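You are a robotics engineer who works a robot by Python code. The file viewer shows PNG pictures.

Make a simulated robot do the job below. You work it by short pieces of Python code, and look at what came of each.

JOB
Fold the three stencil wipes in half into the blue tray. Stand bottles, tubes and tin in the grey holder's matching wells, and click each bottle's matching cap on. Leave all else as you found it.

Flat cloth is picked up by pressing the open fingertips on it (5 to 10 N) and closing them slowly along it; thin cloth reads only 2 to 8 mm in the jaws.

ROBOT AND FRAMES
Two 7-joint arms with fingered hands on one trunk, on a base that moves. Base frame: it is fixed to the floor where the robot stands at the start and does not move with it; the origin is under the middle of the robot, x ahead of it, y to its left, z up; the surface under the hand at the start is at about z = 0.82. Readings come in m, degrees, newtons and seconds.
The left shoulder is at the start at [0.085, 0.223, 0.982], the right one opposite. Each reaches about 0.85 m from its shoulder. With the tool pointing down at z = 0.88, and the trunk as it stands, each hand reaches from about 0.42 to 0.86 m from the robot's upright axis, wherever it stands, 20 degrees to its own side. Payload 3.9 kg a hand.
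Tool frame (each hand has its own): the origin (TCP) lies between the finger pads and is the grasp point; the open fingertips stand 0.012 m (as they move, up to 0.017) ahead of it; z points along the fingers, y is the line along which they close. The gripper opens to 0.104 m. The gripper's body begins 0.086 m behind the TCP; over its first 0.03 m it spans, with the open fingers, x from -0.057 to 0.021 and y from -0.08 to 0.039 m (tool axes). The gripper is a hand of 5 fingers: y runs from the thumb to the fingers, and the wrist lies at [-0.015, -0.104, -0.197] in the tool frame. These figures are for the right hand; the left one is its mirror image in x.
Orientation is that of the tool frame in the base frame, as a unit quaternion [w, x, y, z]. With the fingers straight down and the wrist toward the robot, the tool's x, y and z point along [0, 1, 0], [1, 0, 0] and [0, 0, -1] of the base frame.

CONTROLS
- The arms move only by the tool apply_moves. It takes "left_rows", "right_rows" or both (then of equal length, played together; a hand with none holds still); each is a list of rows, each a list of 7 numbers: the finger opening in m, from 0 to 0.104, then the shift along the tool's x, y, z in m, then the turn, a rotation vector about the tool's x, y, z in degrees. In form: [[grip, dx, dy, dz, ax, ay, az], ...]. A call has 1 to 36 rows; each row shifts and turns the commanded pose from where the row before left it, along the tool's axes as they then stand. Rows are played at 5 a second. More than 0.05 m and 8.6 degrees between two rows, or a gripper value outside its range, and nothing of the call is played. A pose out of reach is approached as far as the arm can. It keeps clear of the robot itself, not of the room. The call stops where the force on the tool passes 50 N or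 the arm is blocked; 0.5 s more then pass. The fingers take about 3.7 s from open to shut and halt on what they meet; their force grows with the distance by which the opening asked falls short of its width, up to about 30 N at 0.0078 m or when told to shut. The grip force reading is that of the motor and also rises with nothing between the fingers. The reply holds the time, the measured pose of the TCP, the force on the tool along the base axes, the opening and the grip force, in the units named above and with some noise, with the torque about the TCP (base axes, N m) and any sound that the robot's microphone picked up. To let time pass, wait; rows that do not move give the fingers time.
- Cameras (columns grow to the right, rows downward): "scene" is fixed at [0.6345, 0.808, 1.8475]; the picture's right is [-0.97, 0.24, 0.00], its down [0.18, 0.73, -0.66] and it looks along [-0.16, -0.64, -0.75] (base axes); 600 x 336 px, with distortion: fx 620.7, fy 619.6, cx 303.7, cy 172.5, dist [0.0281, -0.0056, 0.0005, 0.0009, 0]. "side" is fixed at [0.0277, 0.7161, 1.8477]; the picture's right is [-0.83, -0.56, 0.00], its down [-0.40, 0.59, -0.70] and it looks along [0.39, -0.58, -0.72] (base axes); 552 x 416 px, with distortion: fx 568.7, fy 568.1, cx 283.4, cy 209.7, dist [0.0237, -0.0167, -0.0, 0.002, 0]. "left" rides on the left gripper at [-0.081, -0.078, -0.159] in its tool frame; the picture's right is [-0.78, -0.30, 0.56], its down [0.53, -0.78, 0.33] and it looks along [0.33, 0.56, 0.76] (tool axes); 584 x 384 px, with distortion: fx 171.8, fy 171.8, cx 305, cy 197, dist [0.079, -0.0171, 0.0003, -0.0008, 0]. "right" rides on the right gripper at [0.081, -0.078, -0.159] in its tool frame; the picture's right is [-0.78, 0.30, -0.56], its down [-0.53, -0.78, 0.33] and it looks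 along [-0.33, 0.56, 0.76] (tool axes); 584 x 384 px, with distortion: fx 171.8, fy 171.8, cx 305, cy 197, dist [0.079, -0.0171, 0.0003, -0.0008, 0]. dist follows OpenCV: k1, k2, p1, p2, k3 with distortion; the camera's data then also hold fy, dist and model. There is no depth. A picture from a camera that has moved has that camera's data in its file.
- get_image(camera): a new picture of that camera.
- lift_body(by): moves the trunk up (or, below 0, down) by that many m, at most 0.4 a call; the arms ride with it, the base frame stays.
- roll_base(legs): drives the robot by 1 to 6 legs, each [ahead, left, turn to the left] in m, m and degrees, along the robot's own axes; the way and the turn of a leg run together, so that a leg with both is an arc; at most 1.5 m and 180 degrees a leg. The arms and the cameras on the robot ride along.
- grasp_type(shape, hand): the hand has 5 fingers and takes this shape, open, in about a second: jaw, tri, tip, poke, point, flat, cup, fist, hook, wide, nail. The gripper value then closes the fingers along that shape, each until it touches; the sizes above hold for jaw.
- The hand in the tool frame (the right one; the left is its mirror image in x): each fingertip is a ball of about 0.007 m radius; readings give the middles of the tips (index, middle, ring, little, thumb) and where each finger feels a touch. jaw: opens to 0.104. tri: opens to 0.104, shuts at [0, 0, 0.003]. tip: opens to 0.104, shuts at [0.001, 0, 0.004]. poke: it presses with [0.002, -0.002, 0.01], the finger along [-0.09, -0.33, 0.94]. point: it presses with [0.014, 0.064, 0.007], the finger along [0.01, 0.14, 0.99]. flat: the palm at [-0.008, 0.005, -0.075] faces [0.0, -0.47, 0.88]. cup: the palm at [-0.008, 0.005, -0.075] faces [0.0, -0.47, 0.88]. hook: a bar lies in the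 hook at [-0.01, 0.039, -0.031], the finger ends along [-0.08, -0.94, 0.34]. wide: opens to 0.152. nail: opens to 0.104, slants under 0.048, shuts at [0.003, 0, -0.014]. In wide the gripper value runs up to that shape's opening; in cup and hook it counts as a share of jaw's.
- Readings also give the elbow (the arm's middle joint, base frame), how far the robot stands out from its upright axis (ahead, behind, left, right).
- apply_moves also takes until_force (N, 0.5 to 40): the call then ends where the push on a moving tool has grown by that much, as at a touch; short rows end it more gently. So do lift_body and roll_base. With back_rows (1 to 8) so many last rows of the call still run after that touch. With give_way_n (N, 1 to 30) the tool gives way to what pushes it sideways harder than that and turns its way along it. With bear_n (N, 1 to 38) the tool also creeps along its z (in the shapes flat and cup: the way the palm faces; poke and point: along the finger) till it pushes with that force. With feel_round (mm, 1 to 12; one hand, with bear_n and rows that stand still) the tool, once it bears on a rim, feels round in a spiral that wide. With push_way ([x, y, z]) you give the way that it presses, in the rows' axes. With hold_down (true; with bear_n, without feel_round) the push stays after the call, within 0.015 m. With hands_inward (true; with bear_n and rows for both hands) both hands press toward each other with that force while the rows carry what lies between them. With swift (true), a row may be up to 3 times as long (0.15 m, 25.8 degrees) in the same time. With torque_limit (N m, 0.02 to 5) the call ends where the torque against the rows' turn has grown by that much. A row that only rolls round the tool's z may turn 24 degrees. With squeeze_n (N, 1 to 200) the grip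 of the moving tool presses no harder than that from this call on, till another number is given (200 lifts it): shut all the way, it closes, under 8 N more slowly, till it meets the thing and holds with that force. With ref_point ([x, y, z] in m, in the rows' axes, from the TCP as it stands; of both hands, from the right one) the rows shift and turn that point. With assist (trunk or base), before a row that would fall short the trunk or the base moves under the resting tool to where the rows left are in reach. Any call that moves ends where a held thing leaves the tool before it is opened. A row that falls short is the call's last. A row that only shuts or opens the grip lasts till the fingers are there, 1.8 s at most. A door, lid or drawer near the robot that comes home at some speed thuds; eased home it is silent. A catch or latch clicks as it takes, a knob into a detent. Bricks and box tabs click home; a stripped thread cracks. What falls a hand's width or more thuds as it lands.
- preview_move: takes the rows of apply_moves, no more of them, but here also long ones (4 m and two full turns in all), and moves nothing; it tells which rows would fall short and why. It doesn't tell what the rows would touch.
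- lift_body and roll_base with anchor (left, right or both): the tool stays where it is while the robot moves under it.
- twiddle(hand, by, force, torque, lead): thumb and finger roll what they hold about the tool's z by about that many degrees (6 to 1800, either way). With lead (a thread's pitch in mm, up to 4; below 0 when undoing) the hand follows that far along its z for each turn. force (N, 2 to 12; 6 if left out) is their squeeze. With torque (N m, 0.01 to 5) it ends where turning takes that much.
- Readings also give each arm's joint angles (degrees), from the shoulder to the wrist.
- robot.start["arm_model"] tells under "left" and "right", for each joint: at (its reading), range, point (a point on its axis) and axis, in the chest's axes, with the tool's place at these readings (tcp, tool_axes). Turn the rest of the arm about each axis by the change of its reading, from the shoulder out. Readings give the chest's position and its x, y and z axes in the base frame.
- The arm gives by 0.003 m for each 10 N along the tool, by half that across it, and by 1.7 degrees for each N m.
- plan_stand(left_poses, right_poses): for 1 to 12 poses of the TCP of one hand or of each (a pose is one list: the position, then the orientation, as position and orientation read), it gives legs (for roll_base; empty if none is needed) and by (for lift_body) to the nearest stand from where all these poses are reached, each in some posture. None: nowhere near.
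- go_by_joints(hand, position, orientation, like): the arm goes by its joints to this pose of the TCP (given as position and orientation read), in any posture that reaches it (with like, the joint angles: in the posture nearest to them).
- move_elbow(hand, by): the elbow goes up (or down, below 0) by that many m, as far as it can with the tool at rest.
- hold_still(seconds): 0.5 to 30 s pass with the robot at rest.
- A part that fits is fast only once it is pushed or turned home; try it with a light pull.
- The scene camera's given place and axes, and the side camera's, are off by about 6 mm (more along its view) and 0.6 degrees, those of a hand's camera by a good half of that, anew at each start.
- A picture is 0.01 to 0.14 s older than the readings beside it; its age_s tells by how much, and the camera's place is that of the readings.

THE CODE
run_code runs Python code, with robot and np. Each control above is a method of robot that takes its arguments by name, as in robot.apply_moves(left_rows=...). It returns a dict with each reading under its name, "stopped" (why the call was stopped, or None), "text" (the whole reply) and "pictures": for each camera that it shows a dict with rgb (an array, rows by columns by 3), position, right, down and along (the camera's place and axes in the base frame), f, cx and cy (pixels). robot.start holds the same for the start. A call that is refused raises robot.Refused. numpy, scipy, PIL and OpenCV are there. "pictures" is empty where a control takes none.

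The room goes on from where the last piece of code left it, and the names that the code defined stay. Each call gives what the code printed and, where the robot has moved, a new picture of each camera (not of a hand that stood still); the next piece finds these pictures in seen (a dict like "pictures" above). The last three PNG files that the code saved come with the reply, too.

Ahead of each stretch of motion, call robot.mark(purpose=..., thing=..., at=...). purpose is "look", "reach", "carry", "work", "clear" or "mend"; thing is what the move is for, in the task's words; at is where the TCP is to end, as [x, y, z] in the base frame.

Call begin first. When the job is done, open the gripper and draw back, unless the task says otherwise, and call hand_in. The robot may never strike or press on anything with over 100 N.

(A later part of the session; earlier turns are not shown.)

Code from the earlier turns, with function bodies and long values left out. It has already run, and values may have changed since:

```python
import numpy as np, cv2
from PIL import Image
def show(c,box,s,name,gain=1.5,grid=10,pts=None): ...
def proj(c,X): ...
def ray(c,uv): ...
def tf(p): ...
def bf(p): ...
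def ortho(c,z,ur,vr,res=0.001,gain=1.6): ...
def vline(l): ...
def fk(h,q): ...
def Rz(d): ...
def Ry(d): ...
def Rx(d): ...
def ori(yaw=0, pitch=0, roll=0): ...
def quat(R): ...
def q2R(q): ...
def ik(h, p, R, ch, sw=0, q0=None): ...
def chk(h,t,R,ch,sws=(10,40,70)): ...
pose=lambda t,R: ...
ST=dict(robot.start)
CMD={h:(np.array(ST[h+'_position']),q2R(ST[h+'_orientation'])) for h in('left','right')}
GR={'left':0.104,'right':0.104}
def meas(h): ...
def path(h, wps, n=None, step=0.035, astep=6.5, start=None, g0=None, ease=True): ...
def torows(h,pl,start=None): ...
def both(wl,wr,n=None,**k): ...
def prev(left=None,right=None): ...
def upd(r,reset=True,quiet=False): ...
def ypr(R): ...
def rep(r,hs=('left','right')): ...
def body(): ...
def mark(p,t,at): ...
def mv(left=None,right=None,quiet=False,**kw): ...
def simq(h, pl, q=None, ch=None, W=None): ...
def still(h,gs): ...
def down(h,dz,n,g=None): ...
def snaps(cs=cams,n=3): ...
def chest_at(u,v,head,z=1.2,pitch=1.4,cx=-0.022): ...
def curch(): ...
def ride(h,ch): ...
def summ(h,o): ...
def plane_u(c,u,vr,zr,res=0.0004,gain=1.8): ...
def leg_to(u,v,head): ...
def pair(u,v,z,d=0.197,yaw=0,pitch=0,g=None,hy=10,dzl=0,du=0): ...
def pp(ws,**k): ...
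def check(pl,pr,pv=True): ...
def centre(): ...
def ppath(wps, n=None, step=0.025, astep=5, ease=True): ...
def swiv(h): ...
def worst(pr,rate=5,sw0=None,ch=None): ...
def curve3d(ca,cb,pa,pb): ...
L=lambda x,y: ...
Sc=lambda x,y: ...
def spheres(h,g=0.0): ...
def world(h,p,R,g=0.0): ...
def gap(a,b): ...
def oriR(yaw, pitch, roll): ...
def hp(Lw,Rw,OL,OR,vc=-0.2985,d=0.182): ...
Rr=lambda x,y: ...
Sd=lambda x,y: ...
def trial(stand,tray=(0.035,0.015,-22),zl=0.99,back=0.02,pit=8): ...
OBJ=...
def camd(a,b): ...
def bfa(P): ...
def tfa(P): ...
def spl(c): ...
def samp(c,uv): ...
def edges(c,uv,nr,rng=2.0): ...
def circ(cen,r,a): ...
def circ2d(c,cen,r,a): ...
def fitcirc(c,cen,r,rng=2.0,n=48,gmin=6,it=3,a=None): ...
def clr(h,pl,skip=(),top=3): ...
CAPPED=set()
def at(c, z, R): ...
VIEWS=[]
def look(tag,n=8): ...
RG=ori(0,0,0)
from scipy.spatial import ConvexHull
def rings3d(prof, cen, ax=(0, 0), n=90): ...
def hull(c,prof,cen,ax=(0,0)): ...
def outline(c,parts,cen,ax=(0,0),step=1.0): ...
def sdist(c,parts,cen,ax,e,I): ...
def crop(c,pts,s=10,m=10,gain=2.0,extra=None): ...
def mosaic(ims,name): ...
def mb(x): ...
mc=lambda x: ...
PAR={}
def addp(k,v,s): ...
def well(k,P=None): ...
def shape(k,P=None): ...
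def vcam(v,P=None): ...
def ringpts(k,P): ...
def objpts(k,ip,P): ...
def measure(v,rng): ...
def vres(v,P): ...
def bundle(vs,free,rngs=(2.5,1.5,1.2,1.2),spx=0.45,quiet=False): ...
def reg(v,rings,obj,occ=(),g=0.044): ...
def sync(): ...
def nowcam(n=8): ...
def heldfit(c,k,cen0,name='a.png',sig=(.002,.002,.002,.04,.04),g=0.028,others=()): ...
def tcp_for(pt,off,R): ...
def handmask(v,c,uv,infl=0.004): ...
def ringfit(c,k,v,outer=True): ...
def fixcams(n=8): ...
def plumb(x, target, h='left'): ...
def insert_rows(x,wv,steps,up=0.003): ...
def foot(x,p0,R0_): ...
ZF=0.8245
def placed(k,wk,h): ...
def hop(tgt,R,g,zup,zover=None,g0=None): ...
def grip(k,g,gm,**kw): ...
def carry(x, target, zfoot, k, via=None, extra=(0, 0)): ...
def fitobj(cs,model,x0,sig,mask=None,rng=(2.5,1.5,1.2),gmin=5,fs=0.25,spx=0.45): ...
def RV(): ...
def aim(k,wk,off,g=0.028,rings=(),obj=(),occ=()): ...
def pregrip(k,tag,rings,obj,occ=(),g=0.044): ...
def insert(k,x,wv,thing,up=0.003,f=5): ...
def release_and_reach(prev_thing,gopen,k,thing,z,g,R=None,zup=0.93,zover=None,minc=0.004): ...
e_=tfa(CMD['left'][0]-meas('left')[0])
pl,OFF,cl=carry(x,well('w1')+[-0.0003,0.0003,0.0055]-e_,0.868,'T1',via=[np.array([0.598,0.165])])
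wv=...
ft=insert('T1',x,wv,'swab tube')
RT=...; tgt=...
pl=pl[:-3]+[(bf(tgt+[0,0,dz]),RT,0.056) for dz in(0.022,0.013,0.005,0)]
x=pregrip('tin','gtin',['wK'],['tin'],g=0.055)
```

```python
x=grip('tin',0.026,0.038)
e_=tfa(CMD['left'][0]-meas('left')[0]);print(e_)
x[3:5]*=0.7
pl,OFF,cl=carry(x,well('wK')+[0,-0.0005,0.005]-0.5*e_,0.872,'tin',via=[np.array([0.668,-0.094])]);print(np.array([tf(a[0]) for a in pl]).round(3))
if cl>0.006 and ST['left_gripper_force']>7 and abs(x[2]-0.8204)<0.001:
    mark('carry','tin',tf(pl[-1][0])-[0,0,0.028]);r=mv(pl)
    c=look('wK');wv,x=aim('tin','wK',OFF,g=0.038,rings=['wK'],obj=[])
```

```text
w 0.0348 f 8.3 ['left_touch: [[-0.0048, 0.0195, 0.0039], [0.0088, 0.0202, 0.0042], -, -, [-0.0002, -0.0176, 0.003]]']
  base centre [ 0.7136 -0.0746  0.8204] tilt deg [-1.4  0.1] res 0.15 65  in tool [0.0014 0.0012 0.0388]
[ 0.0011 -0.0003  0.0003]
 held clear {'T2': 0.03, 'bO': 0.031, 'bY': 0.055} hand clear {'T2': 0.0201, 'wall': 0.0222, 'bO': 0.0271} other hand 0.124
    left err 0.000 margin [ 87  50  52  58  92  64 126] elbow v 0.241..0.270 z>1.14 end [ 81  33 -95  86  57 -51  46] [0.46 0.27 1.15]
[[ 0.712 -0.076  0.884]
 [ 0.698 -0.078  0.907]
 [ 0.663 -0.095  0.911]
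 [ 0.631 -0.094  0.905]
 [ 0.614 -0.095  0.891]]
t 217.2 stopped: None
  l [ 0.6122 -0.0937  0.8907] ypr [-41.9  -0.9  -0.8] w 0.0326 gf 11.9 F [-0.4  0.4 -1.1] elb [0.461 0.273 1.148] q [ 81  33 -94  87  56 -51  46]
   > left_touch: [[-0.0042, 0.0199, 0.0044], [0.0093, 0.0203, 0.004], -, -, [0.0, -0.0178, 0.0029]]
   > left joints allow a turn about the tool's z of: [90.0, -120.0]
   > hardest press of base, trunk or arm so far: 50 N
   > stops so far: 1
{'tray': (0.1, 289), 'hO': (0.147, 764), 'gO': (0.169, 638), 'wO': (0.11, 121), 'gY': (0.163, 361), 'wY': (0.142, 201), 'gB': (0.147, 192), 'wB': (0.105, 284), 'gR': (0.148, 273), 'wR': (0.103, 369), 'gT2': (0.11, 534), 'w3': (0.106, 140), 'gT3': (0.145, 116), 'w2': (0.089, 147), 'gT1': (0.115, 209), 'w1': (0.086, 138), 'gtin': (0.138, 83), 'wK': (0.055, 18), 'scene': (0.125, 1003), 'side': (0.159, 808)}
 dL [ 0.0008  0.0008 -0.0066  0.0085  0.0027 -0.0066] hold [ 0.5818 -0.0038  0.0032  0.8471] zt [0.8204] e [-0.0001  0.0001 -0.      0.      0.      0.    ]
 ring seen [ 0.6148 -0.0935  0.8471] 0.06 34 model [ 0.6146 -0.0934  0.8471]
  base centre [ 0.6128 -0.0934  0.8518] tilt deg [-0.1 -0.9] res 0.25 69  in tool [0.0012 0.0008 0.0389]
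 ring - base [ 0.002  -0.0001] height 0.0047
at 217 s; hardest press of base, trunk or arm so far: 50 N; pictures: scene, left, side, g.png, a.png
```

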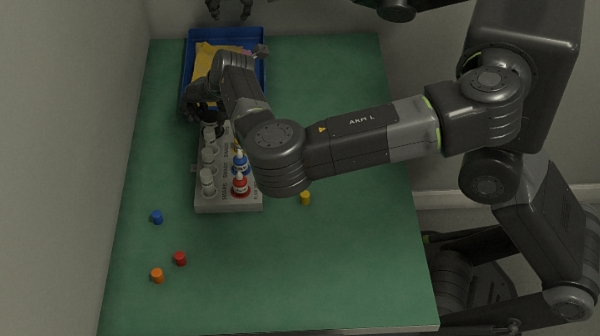

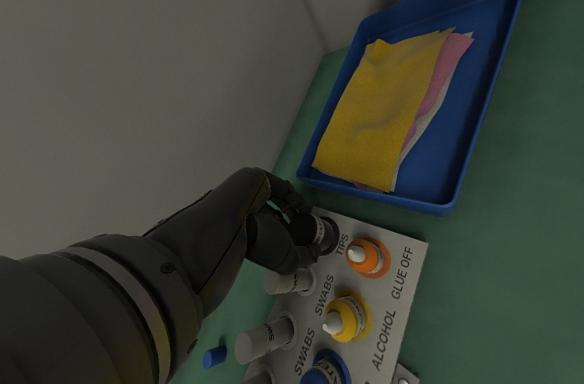

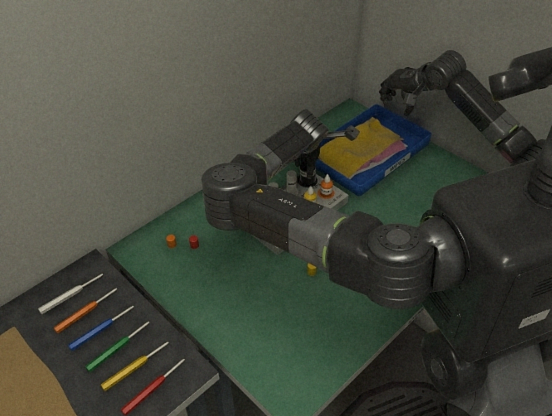

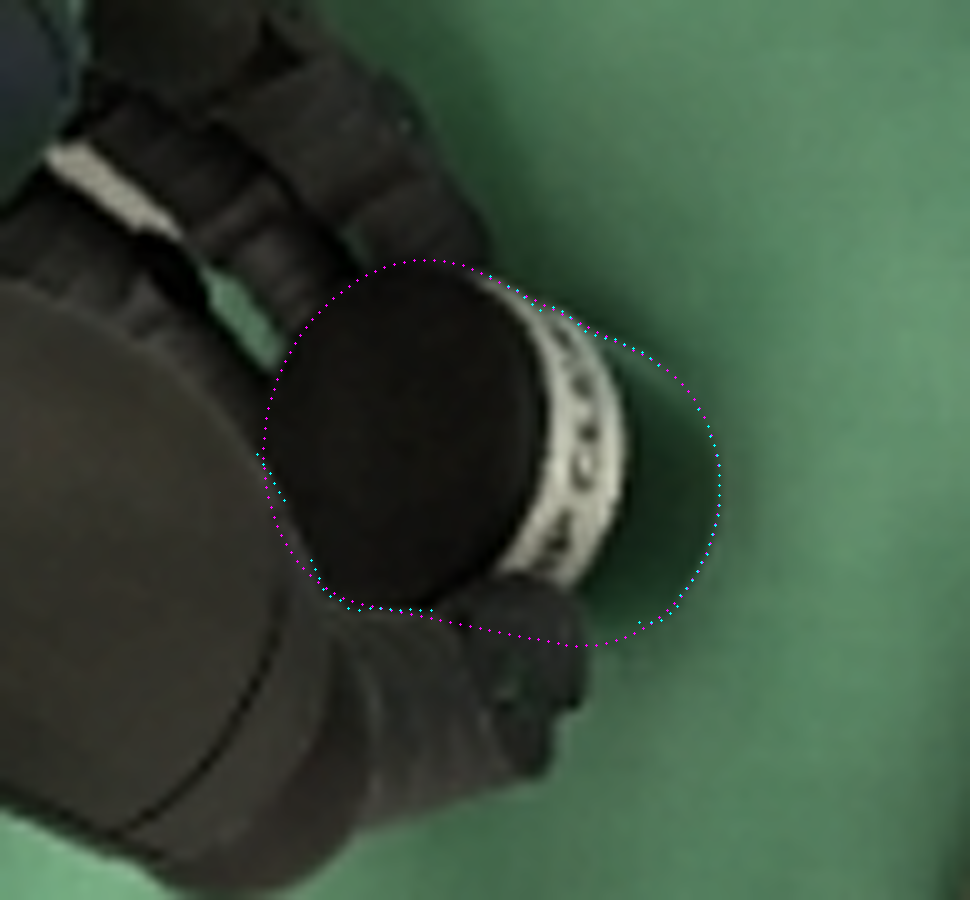

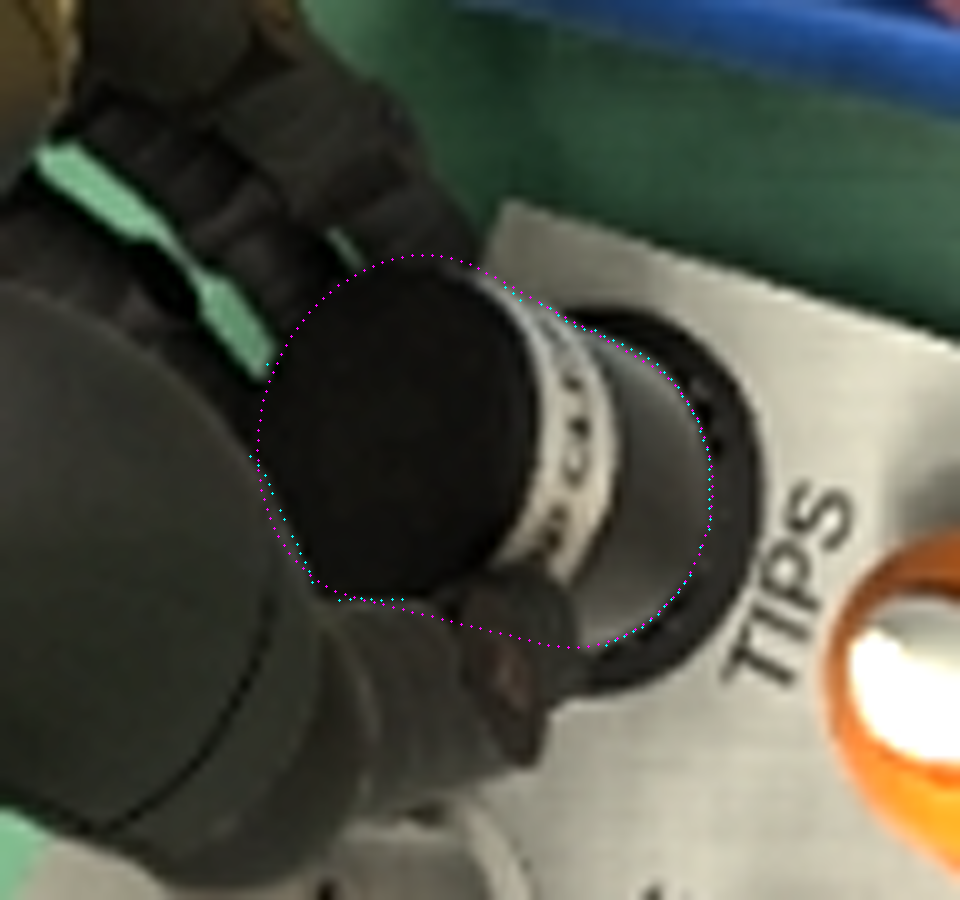

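```python
x[3:5]*=0.5
ft=insert('tin',x,wv,'tin')
sync();print({k:PAR[k].round(4) for k in('cO','cY','cB','cR','sc','sb')})
```

```text
t 220.3 stopped: stopped in row 12 (left hand): the force on the tool changed by as much as was asked; the commanded pose now lies on the row's line, as far along as the tool got
  l [ 0.6143 -0.0938  0.8636] ypr [-42.   -0.7  -1.2] w 0.0329 gf 12.2 F [-0.2 -0.6  1.2] elb [0.458 0.271 1.132] q [ 78  32 -94  84  54 -48  46]
   > left_touch: [[-0.0037, 0.019, 0.0038], [0.0105, 0.0207, 0.0028], -, -, [0.001, -0.0194, 0.003]]
   > left joints allow a turn about the tool's z of: [90.0, -120.0]
   > hardest press of base, trunk or arm so far: 50 N
   > stops so far: 1
   > stopped in row 12 (left hand): the force on the tool changed by as much as was asked; the commanded pose now lies on the row's line, as far along as the tool got
FOOT [ 0.6148 -0.0938  0.8247]
{'cO': array([0.7031, 0.2759]), 'cY': array([0.4148, 0.099 ]), 'cB': array([0.7182, 0.1366]), 'cR': array([0.6636, 0.2393]), 'sc': array([0.0103, 0.0252]), 'sb': array([0.0148, 0.055 , 0.0631, 0.0067, 0.0711, 0.0832])}
at 220 s; hardest press of base, trunk or arm so far: 50 N; pictures: scene, left, side
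```

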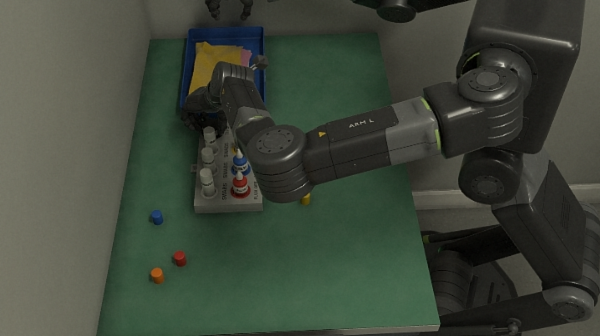

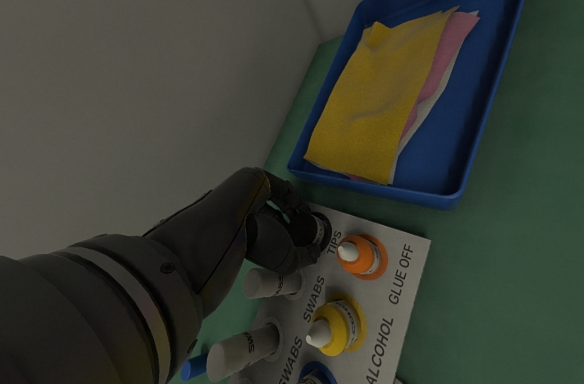

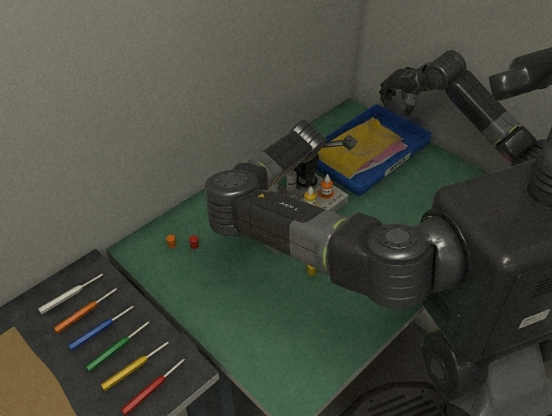

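```python
placed('tin','wK',0.0445);XG=np.array([0.002,0,0])
tgt=at(PAR['cO'],0.8385,RG);p0=tf(CMD['left'][0]);g_=GR['left'];GR['left']=0.052
pl=path('left',[(np.r_[p0[:2]+[0.002,-0.002],0.905],None,None),(np.r_[p0[:2]+[0.02,0.004],0.935],ori(-39,0,0),0.05),((0.69,0.05,0.94),ori(-18,0,0),0.04),(np.r_[tgt[:2]+[0,-0.07],0.915],ori(-2,0,0),0.038),(np.r_[tgt[:2],0.872],RG,0.038)],step=0.038,ease=False)
pl+=[(bf(tgt+[0,0,dz]),RG,0.038) for dz in(0.022,0.012,0.005,0)];GR['left']=g_
print(np.array([tf(a[0]) for a in pl]).round(3));check(pl,None,pv=False);cl=clr('left',pl,top=5);print(cl)
if min(cl.values())>0.005:
    mark('clear','tin',p0);mv(still('left',[0.052]),quiet=True)
    mark('reach','orange cap',tgt);r=mv(pl)
    x=pregrip('cO','gcO',[],['cO','cR','cB'],g=0.038);print(tf(CMD['left'][0]))
```

```text
[[ 0.616 -0.096  0.9  ]
 [ 0.631 -0.091  0.934]
 [ 0.649 -0.076  0.937]
 [ 0.665 -0.043  0.939]
 [ 0.678 -0.003  0.94 ]
 [ 0.687  0.038  0.94 ]
 [ 0.694  0.073  0.939]
 [ 0.698  0.108  0.936]
 [ 0.701  0.145  0.929]
 [ 0.702  0.18   0.921]
 [ 0.703  0.213  0.912]
 [ 0.704  0.244  0.895]
 [ 0.703  0.274  0.872]
 [ 0.703  0.274  0.86 ]
 [ 0.703  0.274  0.85 ]
 [ 0.703  0.274  0.844]
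 [ 0.703  0.274  0.838]]
    left err 0.000 margin [ 85  56  51  52 104  56 110] elbow v 0.271..0.462 z>1.15 end [ 73  68 -96  85  50 -43  62] [0.38 0.45 1.16]
{'cO': 0.0081, 'cR': 0.0145, 'T2': 0.0211, 'tin': 0.0214, 'bO': 0.0254}
t 226.0 stopped: None
  l [0.7034 0.2753 0.8388] ypr [ 0.1 -0.   0.2] w 0.0374 gf 0.0 F [-0.4  0.4  0. ] elb [0.374 0.457 1.156] q [ 73  69 -95  86  49 -43  62]
   > left joints allow a turn about the tool's z of: [20.0, -120.0]
   > hardest press of base, trunk or arm so far: 50 N
   > stops so far: 1
{'tray': (0.097, 289), 'hO': (0.149, 765), 'gO': (0.173, 637), 'wO': (0.106, 121), 'gY': (0.167, 361), 'wY': (0.143, 202), 'gB': (0.149, 193), 'wB': (0.102, 284), 'gR': (0.141, 273), 'wR': (0.102, 369), 'gT2': (0.109, 534), 'w3': (0.103, 140), 'gT3': (0.148, 116), 'w2': (0.093, 148), 'gT1': (0.098, 209), 'w1': (0.088, 138), 'gtin': (0.137, 83), 'wK': (0.058, 18), 'gcO': (0.175, 193), 'scene': (0.129, 1006), 'side': (0.163, 811)}
  base centre [0.703  0.2759 0.8203] tilt deg [-0.  0.] res 0.25 72  in tool [ 0.0006 -0.0004  0.0185]
[0.7031 0.2739 0.8385]
at 226 s; hardest press of base, trunk or arm so far: 50 N; pictures: scene, left, side, a.png
```

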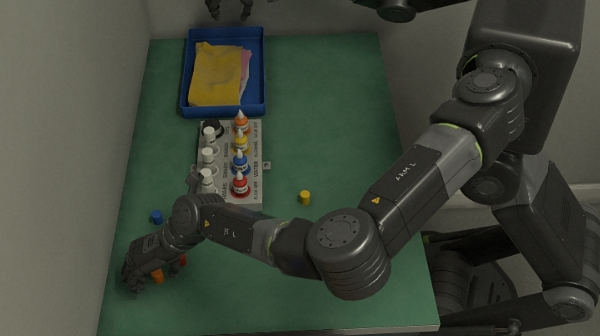

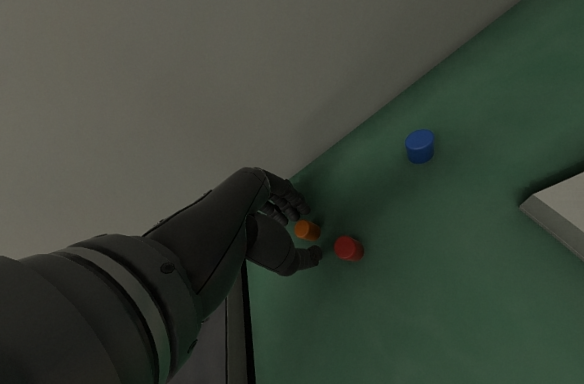

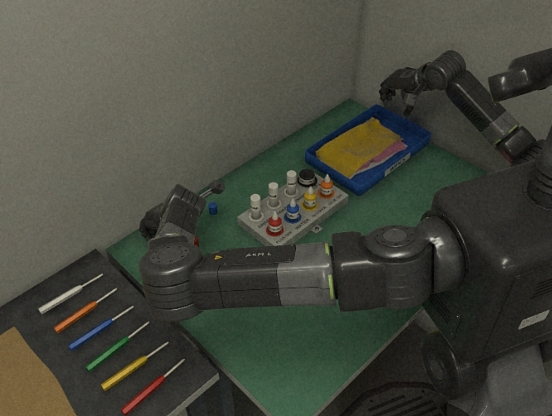

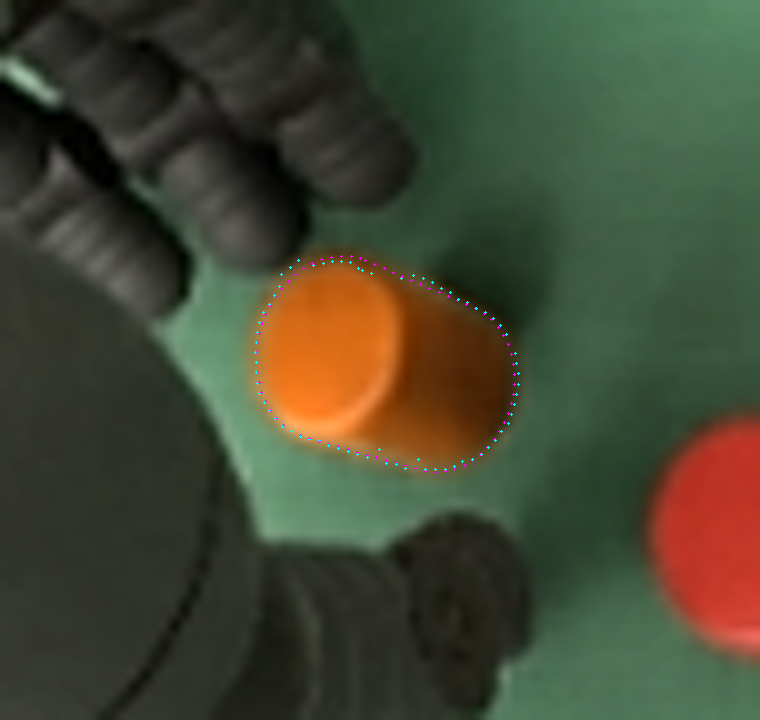

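```python
x=grip('cO',0.0,0.018,sq=20);print(ST['left_fingertips'])
BW={'bO':'wO','bY':'wY','bB':'wB','bR':'wR'};BP={}
def botfit(vs,k,cams=None,x0=None,extra=None):
    cs=cams or [vcam(v) for v in vs];w=well(BW[k]);s=PAR['sb']
    md=lambda y:([[(0.03,s[0]+0.0001),(s[1],s[0]),(s[2],0.008)],shape(k)[1]],(y[0],y[1],y[2]),y[3:5])
    def mk(i,c,uv):
        m=handmask(vs[i],c,uv,0.002)
        lo=hull(c,[(0.03,s[0]+0.0001),(0.036,s[0])],(w[0],w[1],ZF))[1];hi=hull(c,[(0.042,s[0]+0.0015),(s[1],s[0]+0.0015),(s[5]+0.002,0.004)],(w[0],w[1],ZF))[1]
        return m&((uv@hi[:,:2].T+hi[:,2]).max(1)<0.5)
    y,e,E=fitobj(cs,md,[w[0],w[1],ZF,0,0],[.001,.001,.0004,.004,.004],mask=mk,rng=(2,1.2))
    return y,e,E,md
ims=[]
for k,tags in[('bO',['w3','w2','wK']),('bY',['w2','w1','wK']),('bB',['w1','gT2','w2']),('bR',['w1','gT2','w2'])]:
    vs=[v for v in VIEWS if v['tag'] in tags];y,e,E,md=botfit(vs,k);BP[k]=y
    print(k,y[:3].round(4),np.degrees(y[3:]).round(1),'off well',(y[:2]-well(BW[k])[:2]).round(4),round(e,2))
    ims.append(crop(vcam(vs[0]),outline(vcam(vs[0]),*md(y))[0],s=5,m=6,extra=E[0][0]))
mosaic(ims,'b.png')
```

```text
w 0.0089 f 19.3 ['left_touch: [[-0.0035, 0.0056, 0.0042], [0.0093, 0.011, 0.0045], -, -, [0.0008, -0.0073, 0.0031]]']
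  base centre [0.7033 0.2792 0.8204] tilt deg [ 1.2 -1.4] res 0.29 16  in tool [ 0.0045 -0.0001  0.0192]
[[-0.0075, 0.009, 0.0046], [0.011, 0.0153, 0.0038], [0.0286, 0.006, -0.0006], [0.0434, 0.0077, -0.0115], [-0.0001, -0.012, 0.0027]]
bO [ 0.5488 -0.0933  0.8257] [0.1 0.1] off well [-0.0008  0.0003] 0.14
bY [ 0.5488 -0.0343  0.8257] [-0.1  0.1] off well [-0.0006 -0.0005] 0.15
bB [0.5492 0.0256 0.8254] [-0.1  0.2] off well [ 0.     -0.0005] 0.18
bR [0.548  0.0857 0.8254] [-0.1  0.1] off well [-0.001  -0.0003] 0.15
at 228 s; hardest press of base, trunk or arm so far: 50 N; pictures: scene, left, side, g.png, b.png
```

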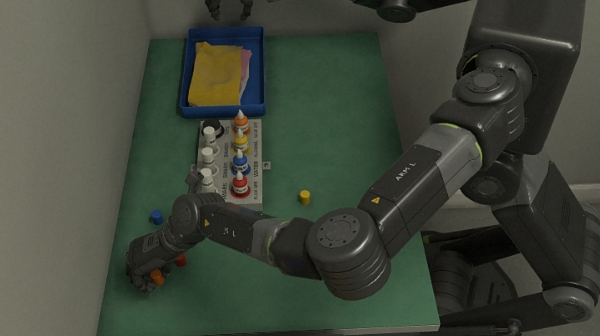

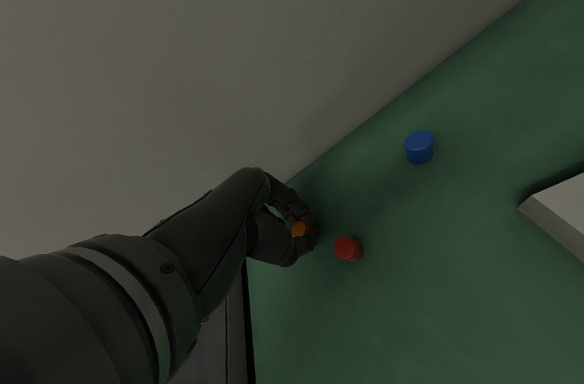

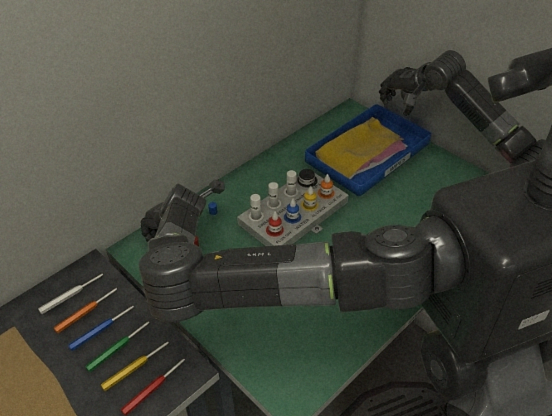

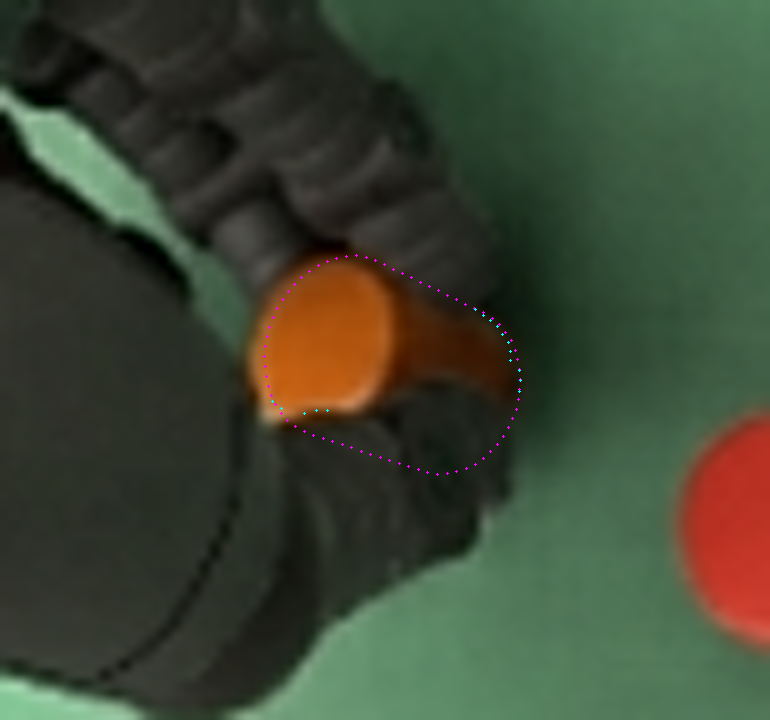

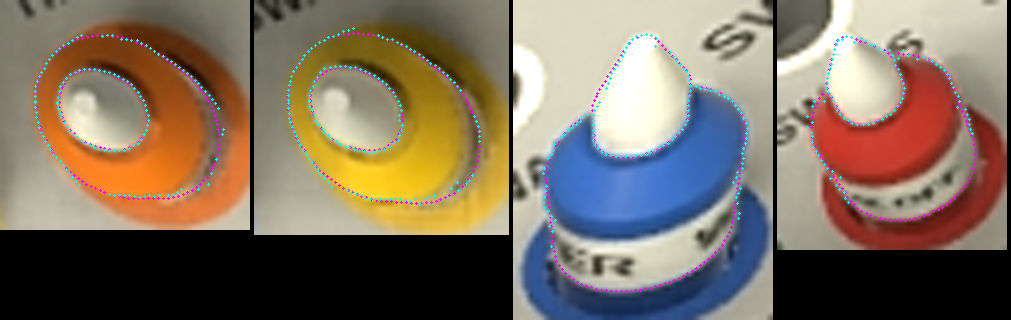

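```python
def thumbmask(c,uv,infl=0.0015):
    p,R=meas('left');t=np.array(ST['left_fingertips'])[4];w=-t[1]-0.008
    s=np.array([(t[0],t[1],t[2],0.0085),(0,t[1]-0.007,-0.005,0.0105),(0,-0.022-w*.8,-0.014,0.0115),(0,-0.03-w*.65,-0.025,0.012),(0,-0.038-w*.5,-0.035,0.013),(0,-0.045-w*.2,-0.058,0.021)])
    A=s[:,:3]@R.T+p;d=ray(c,uv);W=A-c['position']
    return (np.linalg.norm(W[None]-(d@W.T)[...,None]*d[:,None],axis=2)-s[None,:,3]).min(1)>infl
def tipcentre():
    t=np.array(ST['left_fingertips'])[[0,1,4],:2];A=2*(t[:2]-t[2]);b=(t[:2]**2).sum(1)-(t[2]**2).sum();c_=np.linalg.solve(A,b);return c_,np.linalg.norm(t[2]-c_)
HC=0.0252;RC=0.0102
def capfit(c,x0,name='a.png',sig=(.002,.002,.0004,.08,.08),gmin=4):
    # x: centre of the cap at grip height (table), lean; returns foot + lean
    a=np.linspace(0,2*np.pi,60,endpoint=False);x=np.array(x0,float);x0=x.copy();sig=np.array(sig)
    def pts(y):
        w=np.array([y[3],y[4],1.0]);w/=np.linalg.norm(w);ft=y[:3]-w*0.014
        top=rings3d([(HC,RC-0.0005)],ft,y[3:],60);bot=rings3d([(0.0003,RC)],ft,y[3:],60);return ft,top,bot
    for rg in(2.5,1.6,1.1,1.1):
        ft,top,bot=pts(x);ut,ub=proj(c,top),proj(c,bot);eq=ConvexHull(np.vstack([ut,ub])).equations
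        nrm=lambda u:(lambda t:np.stack([t[:,1],-t[:,0]],1)/np.linalg.norm(t,axis=1,keepdims=True))(np.roll(u,-1,0)-np.roll(u,1,0))
        nt,nb=nrm(ut),nrm(ub);vb=(ub@eq[:,:2].T+eq[:,2]).max(1)>-0.05
        et,gt=edges(c,ut,nt,rg);eb,gb=edges(c,ub,nb,rg);mt=(gt>gmin)&thumbmask(c,ut);mb_=(gb>gmin*0.7)&vb&thumbmask(c,ub)
        def f(y):
            ft,top,bot=pts(y);return np.r_[((proj(c,top)-et)*nt).sum(1)[mt],((proj(c,bot)-eb)*nb).sum(1)[mb_]]
        for it in range(4):
            r0=f(x);J=np.stack([(f(x+np.eye(5)[i]*sig[i]*0.02)-r0)/(sig[i]*0.02) for i in range(5)],1)
            w=1/(1+(r0/(0.25*rg/1.1))**2)/0.45**2;x=x-np.linalg.solve(J.T@(J*w[:,None])+np.diag(1/sig**2),J.T@(w*r0)+(x-x0)/sig**2)
    ft,top,bot=pts(x);p,R=meas('left')
    Image.fromarray(crop(c,np.vstack([proj(c,top),proj(c,bot)[vb]]),s=14,m=16,gain=2.8,extra=np.vstack([et[mt],eb[mb_]]))).save(name)
    print('  cap foot',ft.round(4),'lean',np.degrees(x[3:]).round(1),'res',round(float(np.median(abs(f(x)))),2),mt.sum(),mb_.sum(),'grip centre in tool',(R.T@(bf(x[:3])-p)).round(4),'tips say',tipcentre()[0].round(4),round(tipcentre()[1],4))
    return np.r_[ft,x[3:]]
def capnow(dz,name='a.png',c=None,lean=(0,0)):
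    c=c or nowcam(12);p,R=meas('left');tc=tipcentre()[0];return capfit(c,np.r_[tf(p+R@np.array([tc[0],tc[1],dz-0.014])),lean],name)
DZ=tf(meas('left')[0])[2]-PAR['zt'][0];print(DZ)
x=capnow(DZ)
F=fixcams();Image.fromarray(crop(F['scene'],outline(F['scene'],shape('cO'),x[:3],x[3:])[0],s=20,m=12,gain=2.4)).save('b.png')
```

```text
0.019168032873355112
  cap foot [0.7044 0.28   0.8204] lean [0.9 0.5] res 0.09 45 12 grip centre in tool [0.0055 0.0011 0.0051] tips say [0.0053 0.0017] 0.0147
at 228 s; hardest press of base, trunk or arm so far: 50 N; pictures: a.png, b.png
```

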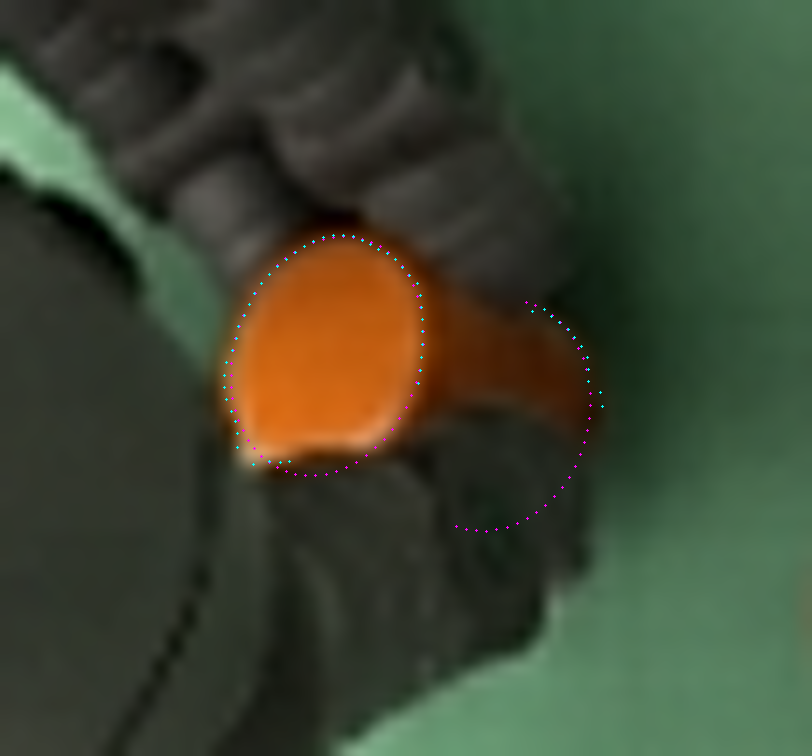

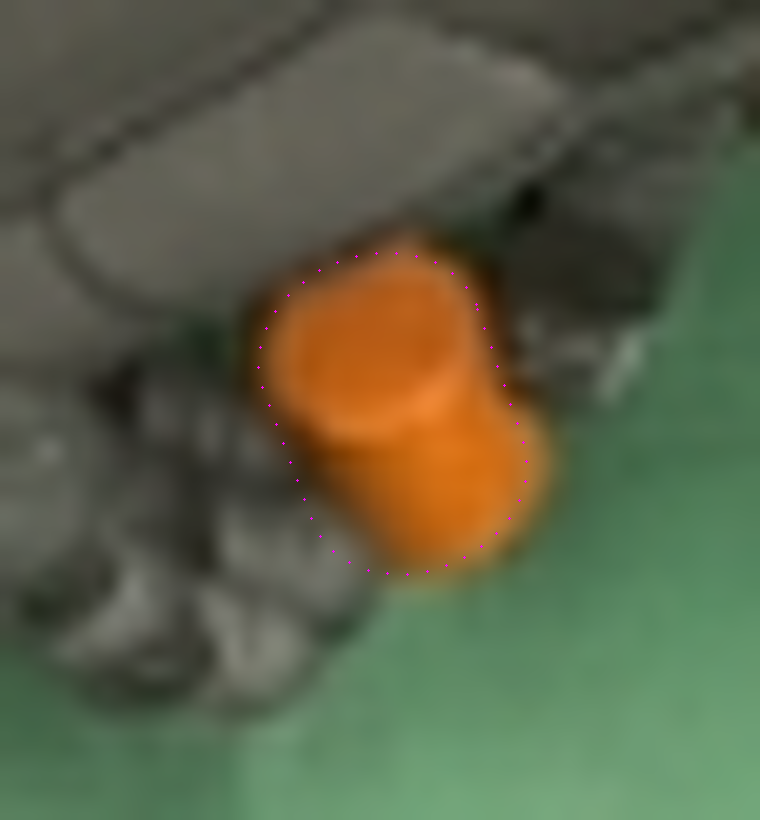

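```python
for k in BW: OBJ[k]=(tuple(BP[k][:2]),0.015,0.909)
def capcarry(x,b,k,vias):
    target=np.r_[BP[b][:2],0.9125];P_,R_=plumb(x,target);e_=tfa(CMD['left'][0]-meas('left')[0]);tg=tf(P_)-e_;p0=tf(CMD['left'][0]);dz=p0[2]-x[2]
    d=np.r_[tg[:2]-vias[-1][:2],0];d/=np.linalg.norm(d)
    w=[(p0+[0,0,0.02],CMD['left'][1],None)]+[(np.array(q)+[0,0,dz],None,None) for q in vias]+[(tg-d*0.025+[0,0,0.012],R_,None),(tg,R_,None)]
    pl=path('left',w,step=0.038);p,R=meas('left');off=R.T@(bf(x[:3])-p)
    ft=np.array([tf(a+b_@off) for a,b_,g in pl]);ft=np.vstack([ft[i]*(1-s)+ft[i+1]*s for i in range(len(ft)-1) for s in np.linspace(0,1,5)]);dm={}
    for j,(c_,r_,zt_) in OBJ.items():
        if j not in(k,b):
            zt_=zt_+(0.006 if j in CAPPED else 0);dr=np.linalg.norm(ft[:,:2]-np.array(c_),axis=1)-r_-0.0102;dz_=ft[:,2]-zt_;dm[j]=round(float(np.where((dr>0)&(dz_>0),np.hypot(dr,dz_),np.maximum(dr,dz_)).min()),3)
    hc=clr('left',[(a,b_,0.018) for a,b_,g in pl],skip=[k,b])
    print(' held clear',dict(sorted(dm.items(),key=lambda a:a[1])[:3]),'hand clear',hc,'other hand',round(min(gap(a,CMD['right']) for a in pl),3),len(pl));summ('left',simq('left',pl))
    return pl,off,min(min(dm.values()),min(hc.values()))
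x[3]=np.radians(2.5);x[0]-=0.0004
pl,OFF,cl=capcarry(x,'bO','cO',[(0.69,0.245,0.885),(0.655,0.165,0.928)])
if cl>0.008:
    mark('carry','orange cap',tf(pl[-1][0])-[0,0,0.024]);r=mv(pl);print(ST['left_fingertips'])
    c=look('cO',12);x=capnow(DZ,c=c);F=fixcams()
    mosaic([crop(F[k],np.vstack([outline(F[k],shape('cO'),x[:3],x[3:])[0],outline(F[k],shape('bO'),BP['bO'][:3])[0]]),s=16,m=6,gain=2.4) for k in F],'b.png')
```

```text
held clear {'bY': 0.016, 'T1': 0.019, 'T3': 0.019} hand clear {'bY': 0.0229, 'cR': 0.0241, 'T1': 0.0271} other hand 0.037 14
    left err 0.000 margin [ 86  46  53  35 112  22  72] elbow v 0.215..0.463 z>1.15 end [ 82  23 -92  99  42 -93 100] [0.46 0.22 1.15]
t 232.0 stopped: None
  l [ 0.5483 -0.0983  0.9311] ypr [0.2 2.6 0.5] w 0.0089 gf 19.7 F [-0.3  0.1 -0.2] elb [0.464 0.217 1.149] q [ 82  23 -92 100  41 -94 100]
   > left_touch: [[-0.0016, 0.0072, 0.0037], [0.0103, 0.0109, 0.0034], -, -, [0.0018, -0.0074, 0.0025]]
   > left joints allow a turn about the tool's z of: [230.0, -100.0]
   > hardest press of base, trunk or arm so far: 50 N
   > stops so far: 1
[[-0.0062, 0.0091, 0.0045], [0.011, 0.0153, 0.0038], [0.0286, 0.006, -0.0006], [0.0434, 0.0077, -0.0115], [0.0009, -0.0108, 0.0019]]
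  cap foot [ 0.5477 -0.0919  0.9121] lean [5.1 0.4] res 0.16 37 12 grip centre in tool [0.0065 0.0005 0.0051] tips say [0.006  0.0022] 0.014
at 232 s; hardest press of base, trunk or arm so far: 50 N; pictures: scene, left, side, a.png, b.png
```

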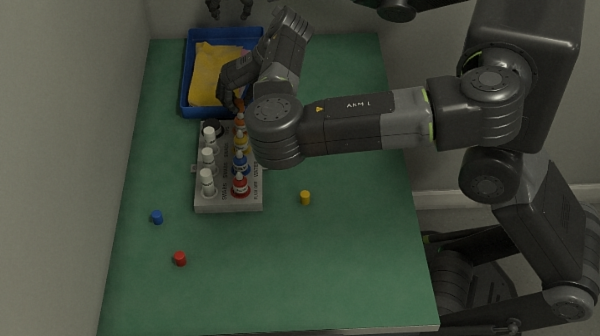

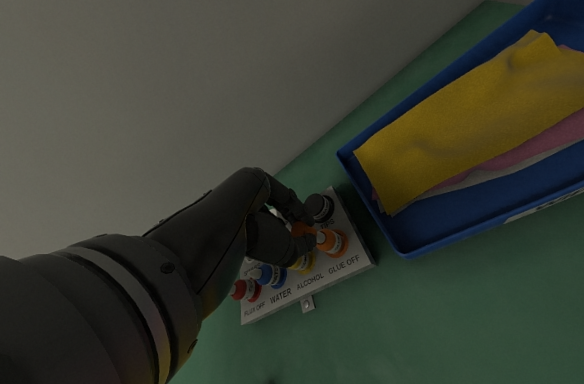

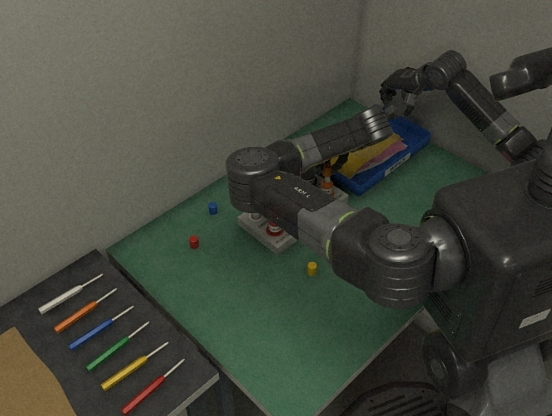

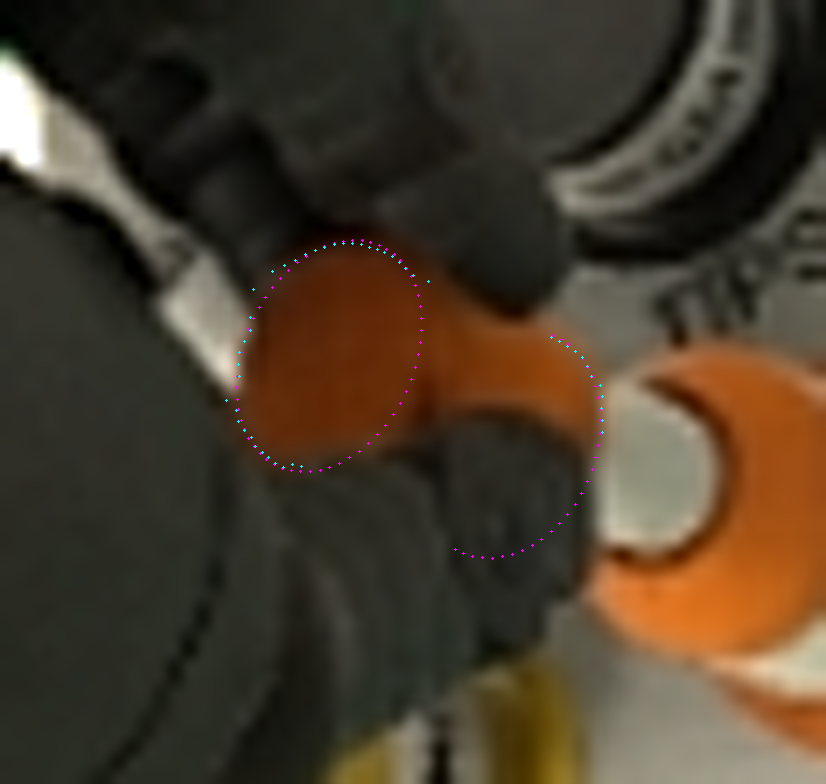

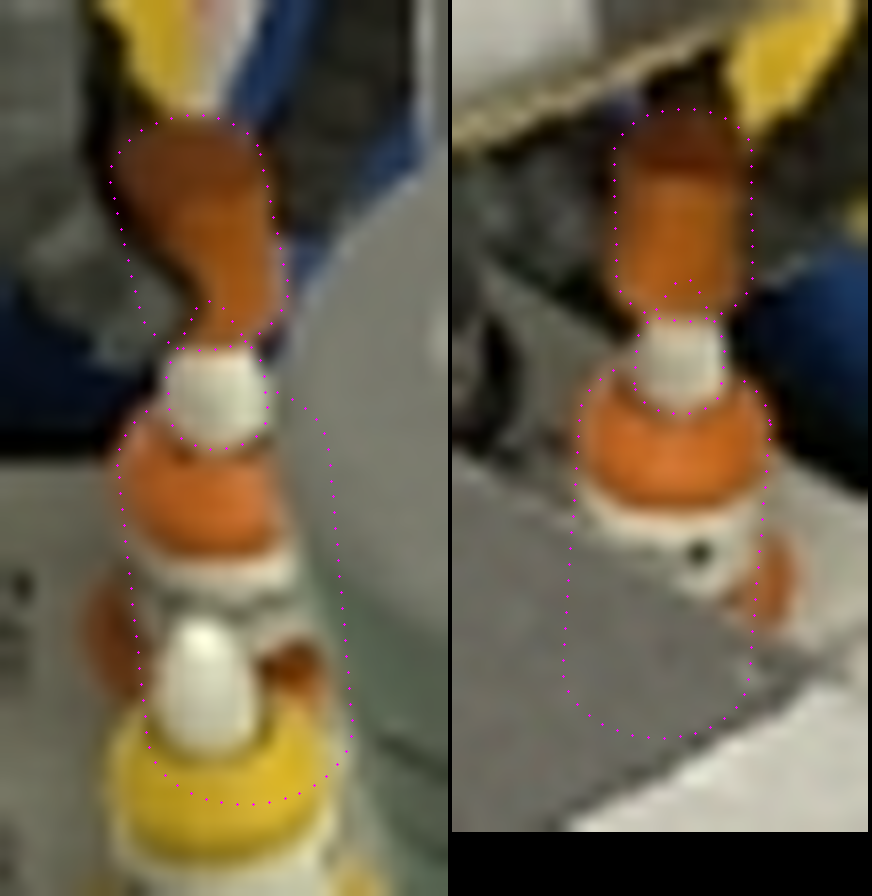

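```python
def botnow(c,b,x):
    s=PAR['sb'];y0=BP[b];p,R=meas('left');v=dict(cam='left',p=p,R=R,g=0.012)
    md=lambda y:([[(0.03,s[0]+0.0001),(s[1],s[0]),(s[2],0.008)],shape(b)[1]],(y[0],y[1],y[2]),(0,0))
    eq=hull(c,shape('cO')[0],x[:3],x[3:])[1];hi=hull(c,[(0.042,s[0]+0.0015),(s[1],s[0]+0.0015),(s[5]+0.002,0.004)],y0[:3])[1]
    mk=lambda i,c,uv:thumbmask(c,uv,0.003)&((uv@eq[:,:2].T+eq[:,2]).max(1)>1.5)&((uv@hi[:,:2].T+hi[:,2]).max(1)<0.5)
    y,e,E=fitobj([c],md,y0[:3],[.001,.001,.0002],mask=mk,rng=(2,1.2))
    Image.fromarray(crop(c,outline(c,*md(y))[0],s=12,m=14,gain=2.6,extra=E[0][0])).save('c.png')
    print('  bottle',y.round(4),'was',y0[:3].round(4),round(e,2),len(E[0][0]),'bottle - cap foot',(y[:2]-x[:2]).round(4));return y
y=botnow(c,'bO',x)
def capdown(x,y,thing,f=5):
    p0,R0_=meas('left');P_,R_=plumb(x,np.r_[y[:2],0.9095]);a_=path('left',[(tf(P_),R_,None)],n=2)
    b_=[(P_-np.array([0,0,z]),R_,GR['left']) for z in np.cumsum([.003,.004,.004,.003,.002,.002,.002,.002,.002])]
    mark('work',thing,tf(b_[-1][0])+[0,0,0.003]);r=mv(a_+b_,until_force=f);print('FOOT',foot(x,p0,R0_).round(4),ST['left_fingertips'],ST['left_moment']);return p0,R0_
if np.linalg.norm(y[:2]-BP['bO'][:2])<0.0015:
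    x[1]+=0.0003;p0,R0_=capdown(x,y,'orange cap');xh=x.copy()
    c=nowcam(12);show(c,(270,195,350,265),12,'a.png',gain=2.8,grid=0)
    F=fixcams();mosaic([crop(F[k],outline(F[k],shape('bO'),BP['bO'][:3])[0],s=16,m=8,gain=2.4) for k in F],'b.png')
```

```text
bottle [ 0.5485 -0.094   0.8257] was [ 0.5488 -0.0933  0.8257] 0.13 50 bottle - cap foot [ 0.0008 -0.0021]
t 234.9 stopped: stopped in row 11 (left hand): the force on the tool changed by as much as was asked; the commanded pose now lies on the row's line, as far along as the tool got
  l [ 0.5475 -0.1008  0.9086] ypr [0.1 7.7 0.9] w 0.0092 gf 20.1 F [-0.   0.1  1.7] elb [0.461 0.208 1.138] q [ 80  22 -96 100  34 -94 104]
   > left_touch: [[-0.0015, 0.006, 0.0033], [0.0097, 0.0101, 0.0033], -, -, [0.0016, -0.0085, 0.0034]]
   > left joints allow a turn about the tool's z of: [80.0, -90.0]
   > hardest press of base, trunk or arm so far: 50 N
   > stops so far: 1
   > stopped in row 11 (left hand): the force on the tool changed by as much as was asked; the commanded pose now lies on the row's line, as far along as the tool got
FOOT [ 0.5487 -0.0939  0.8897] [[-0.0062, 0.0091, 0.0045], [0.0112, 0.0138, 0.0026], [0.0286, 0.006, -0.0006], [0.0434, 0.0077, -0.0115], [-0.0003, -0.0135, 0.003]] [-0.02, -0.05, -0.02]
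at 235 s; hardest press of base, trunk or arm so far: 50 N; pictures: scene, left, side, c.png, a.png, b.png
```

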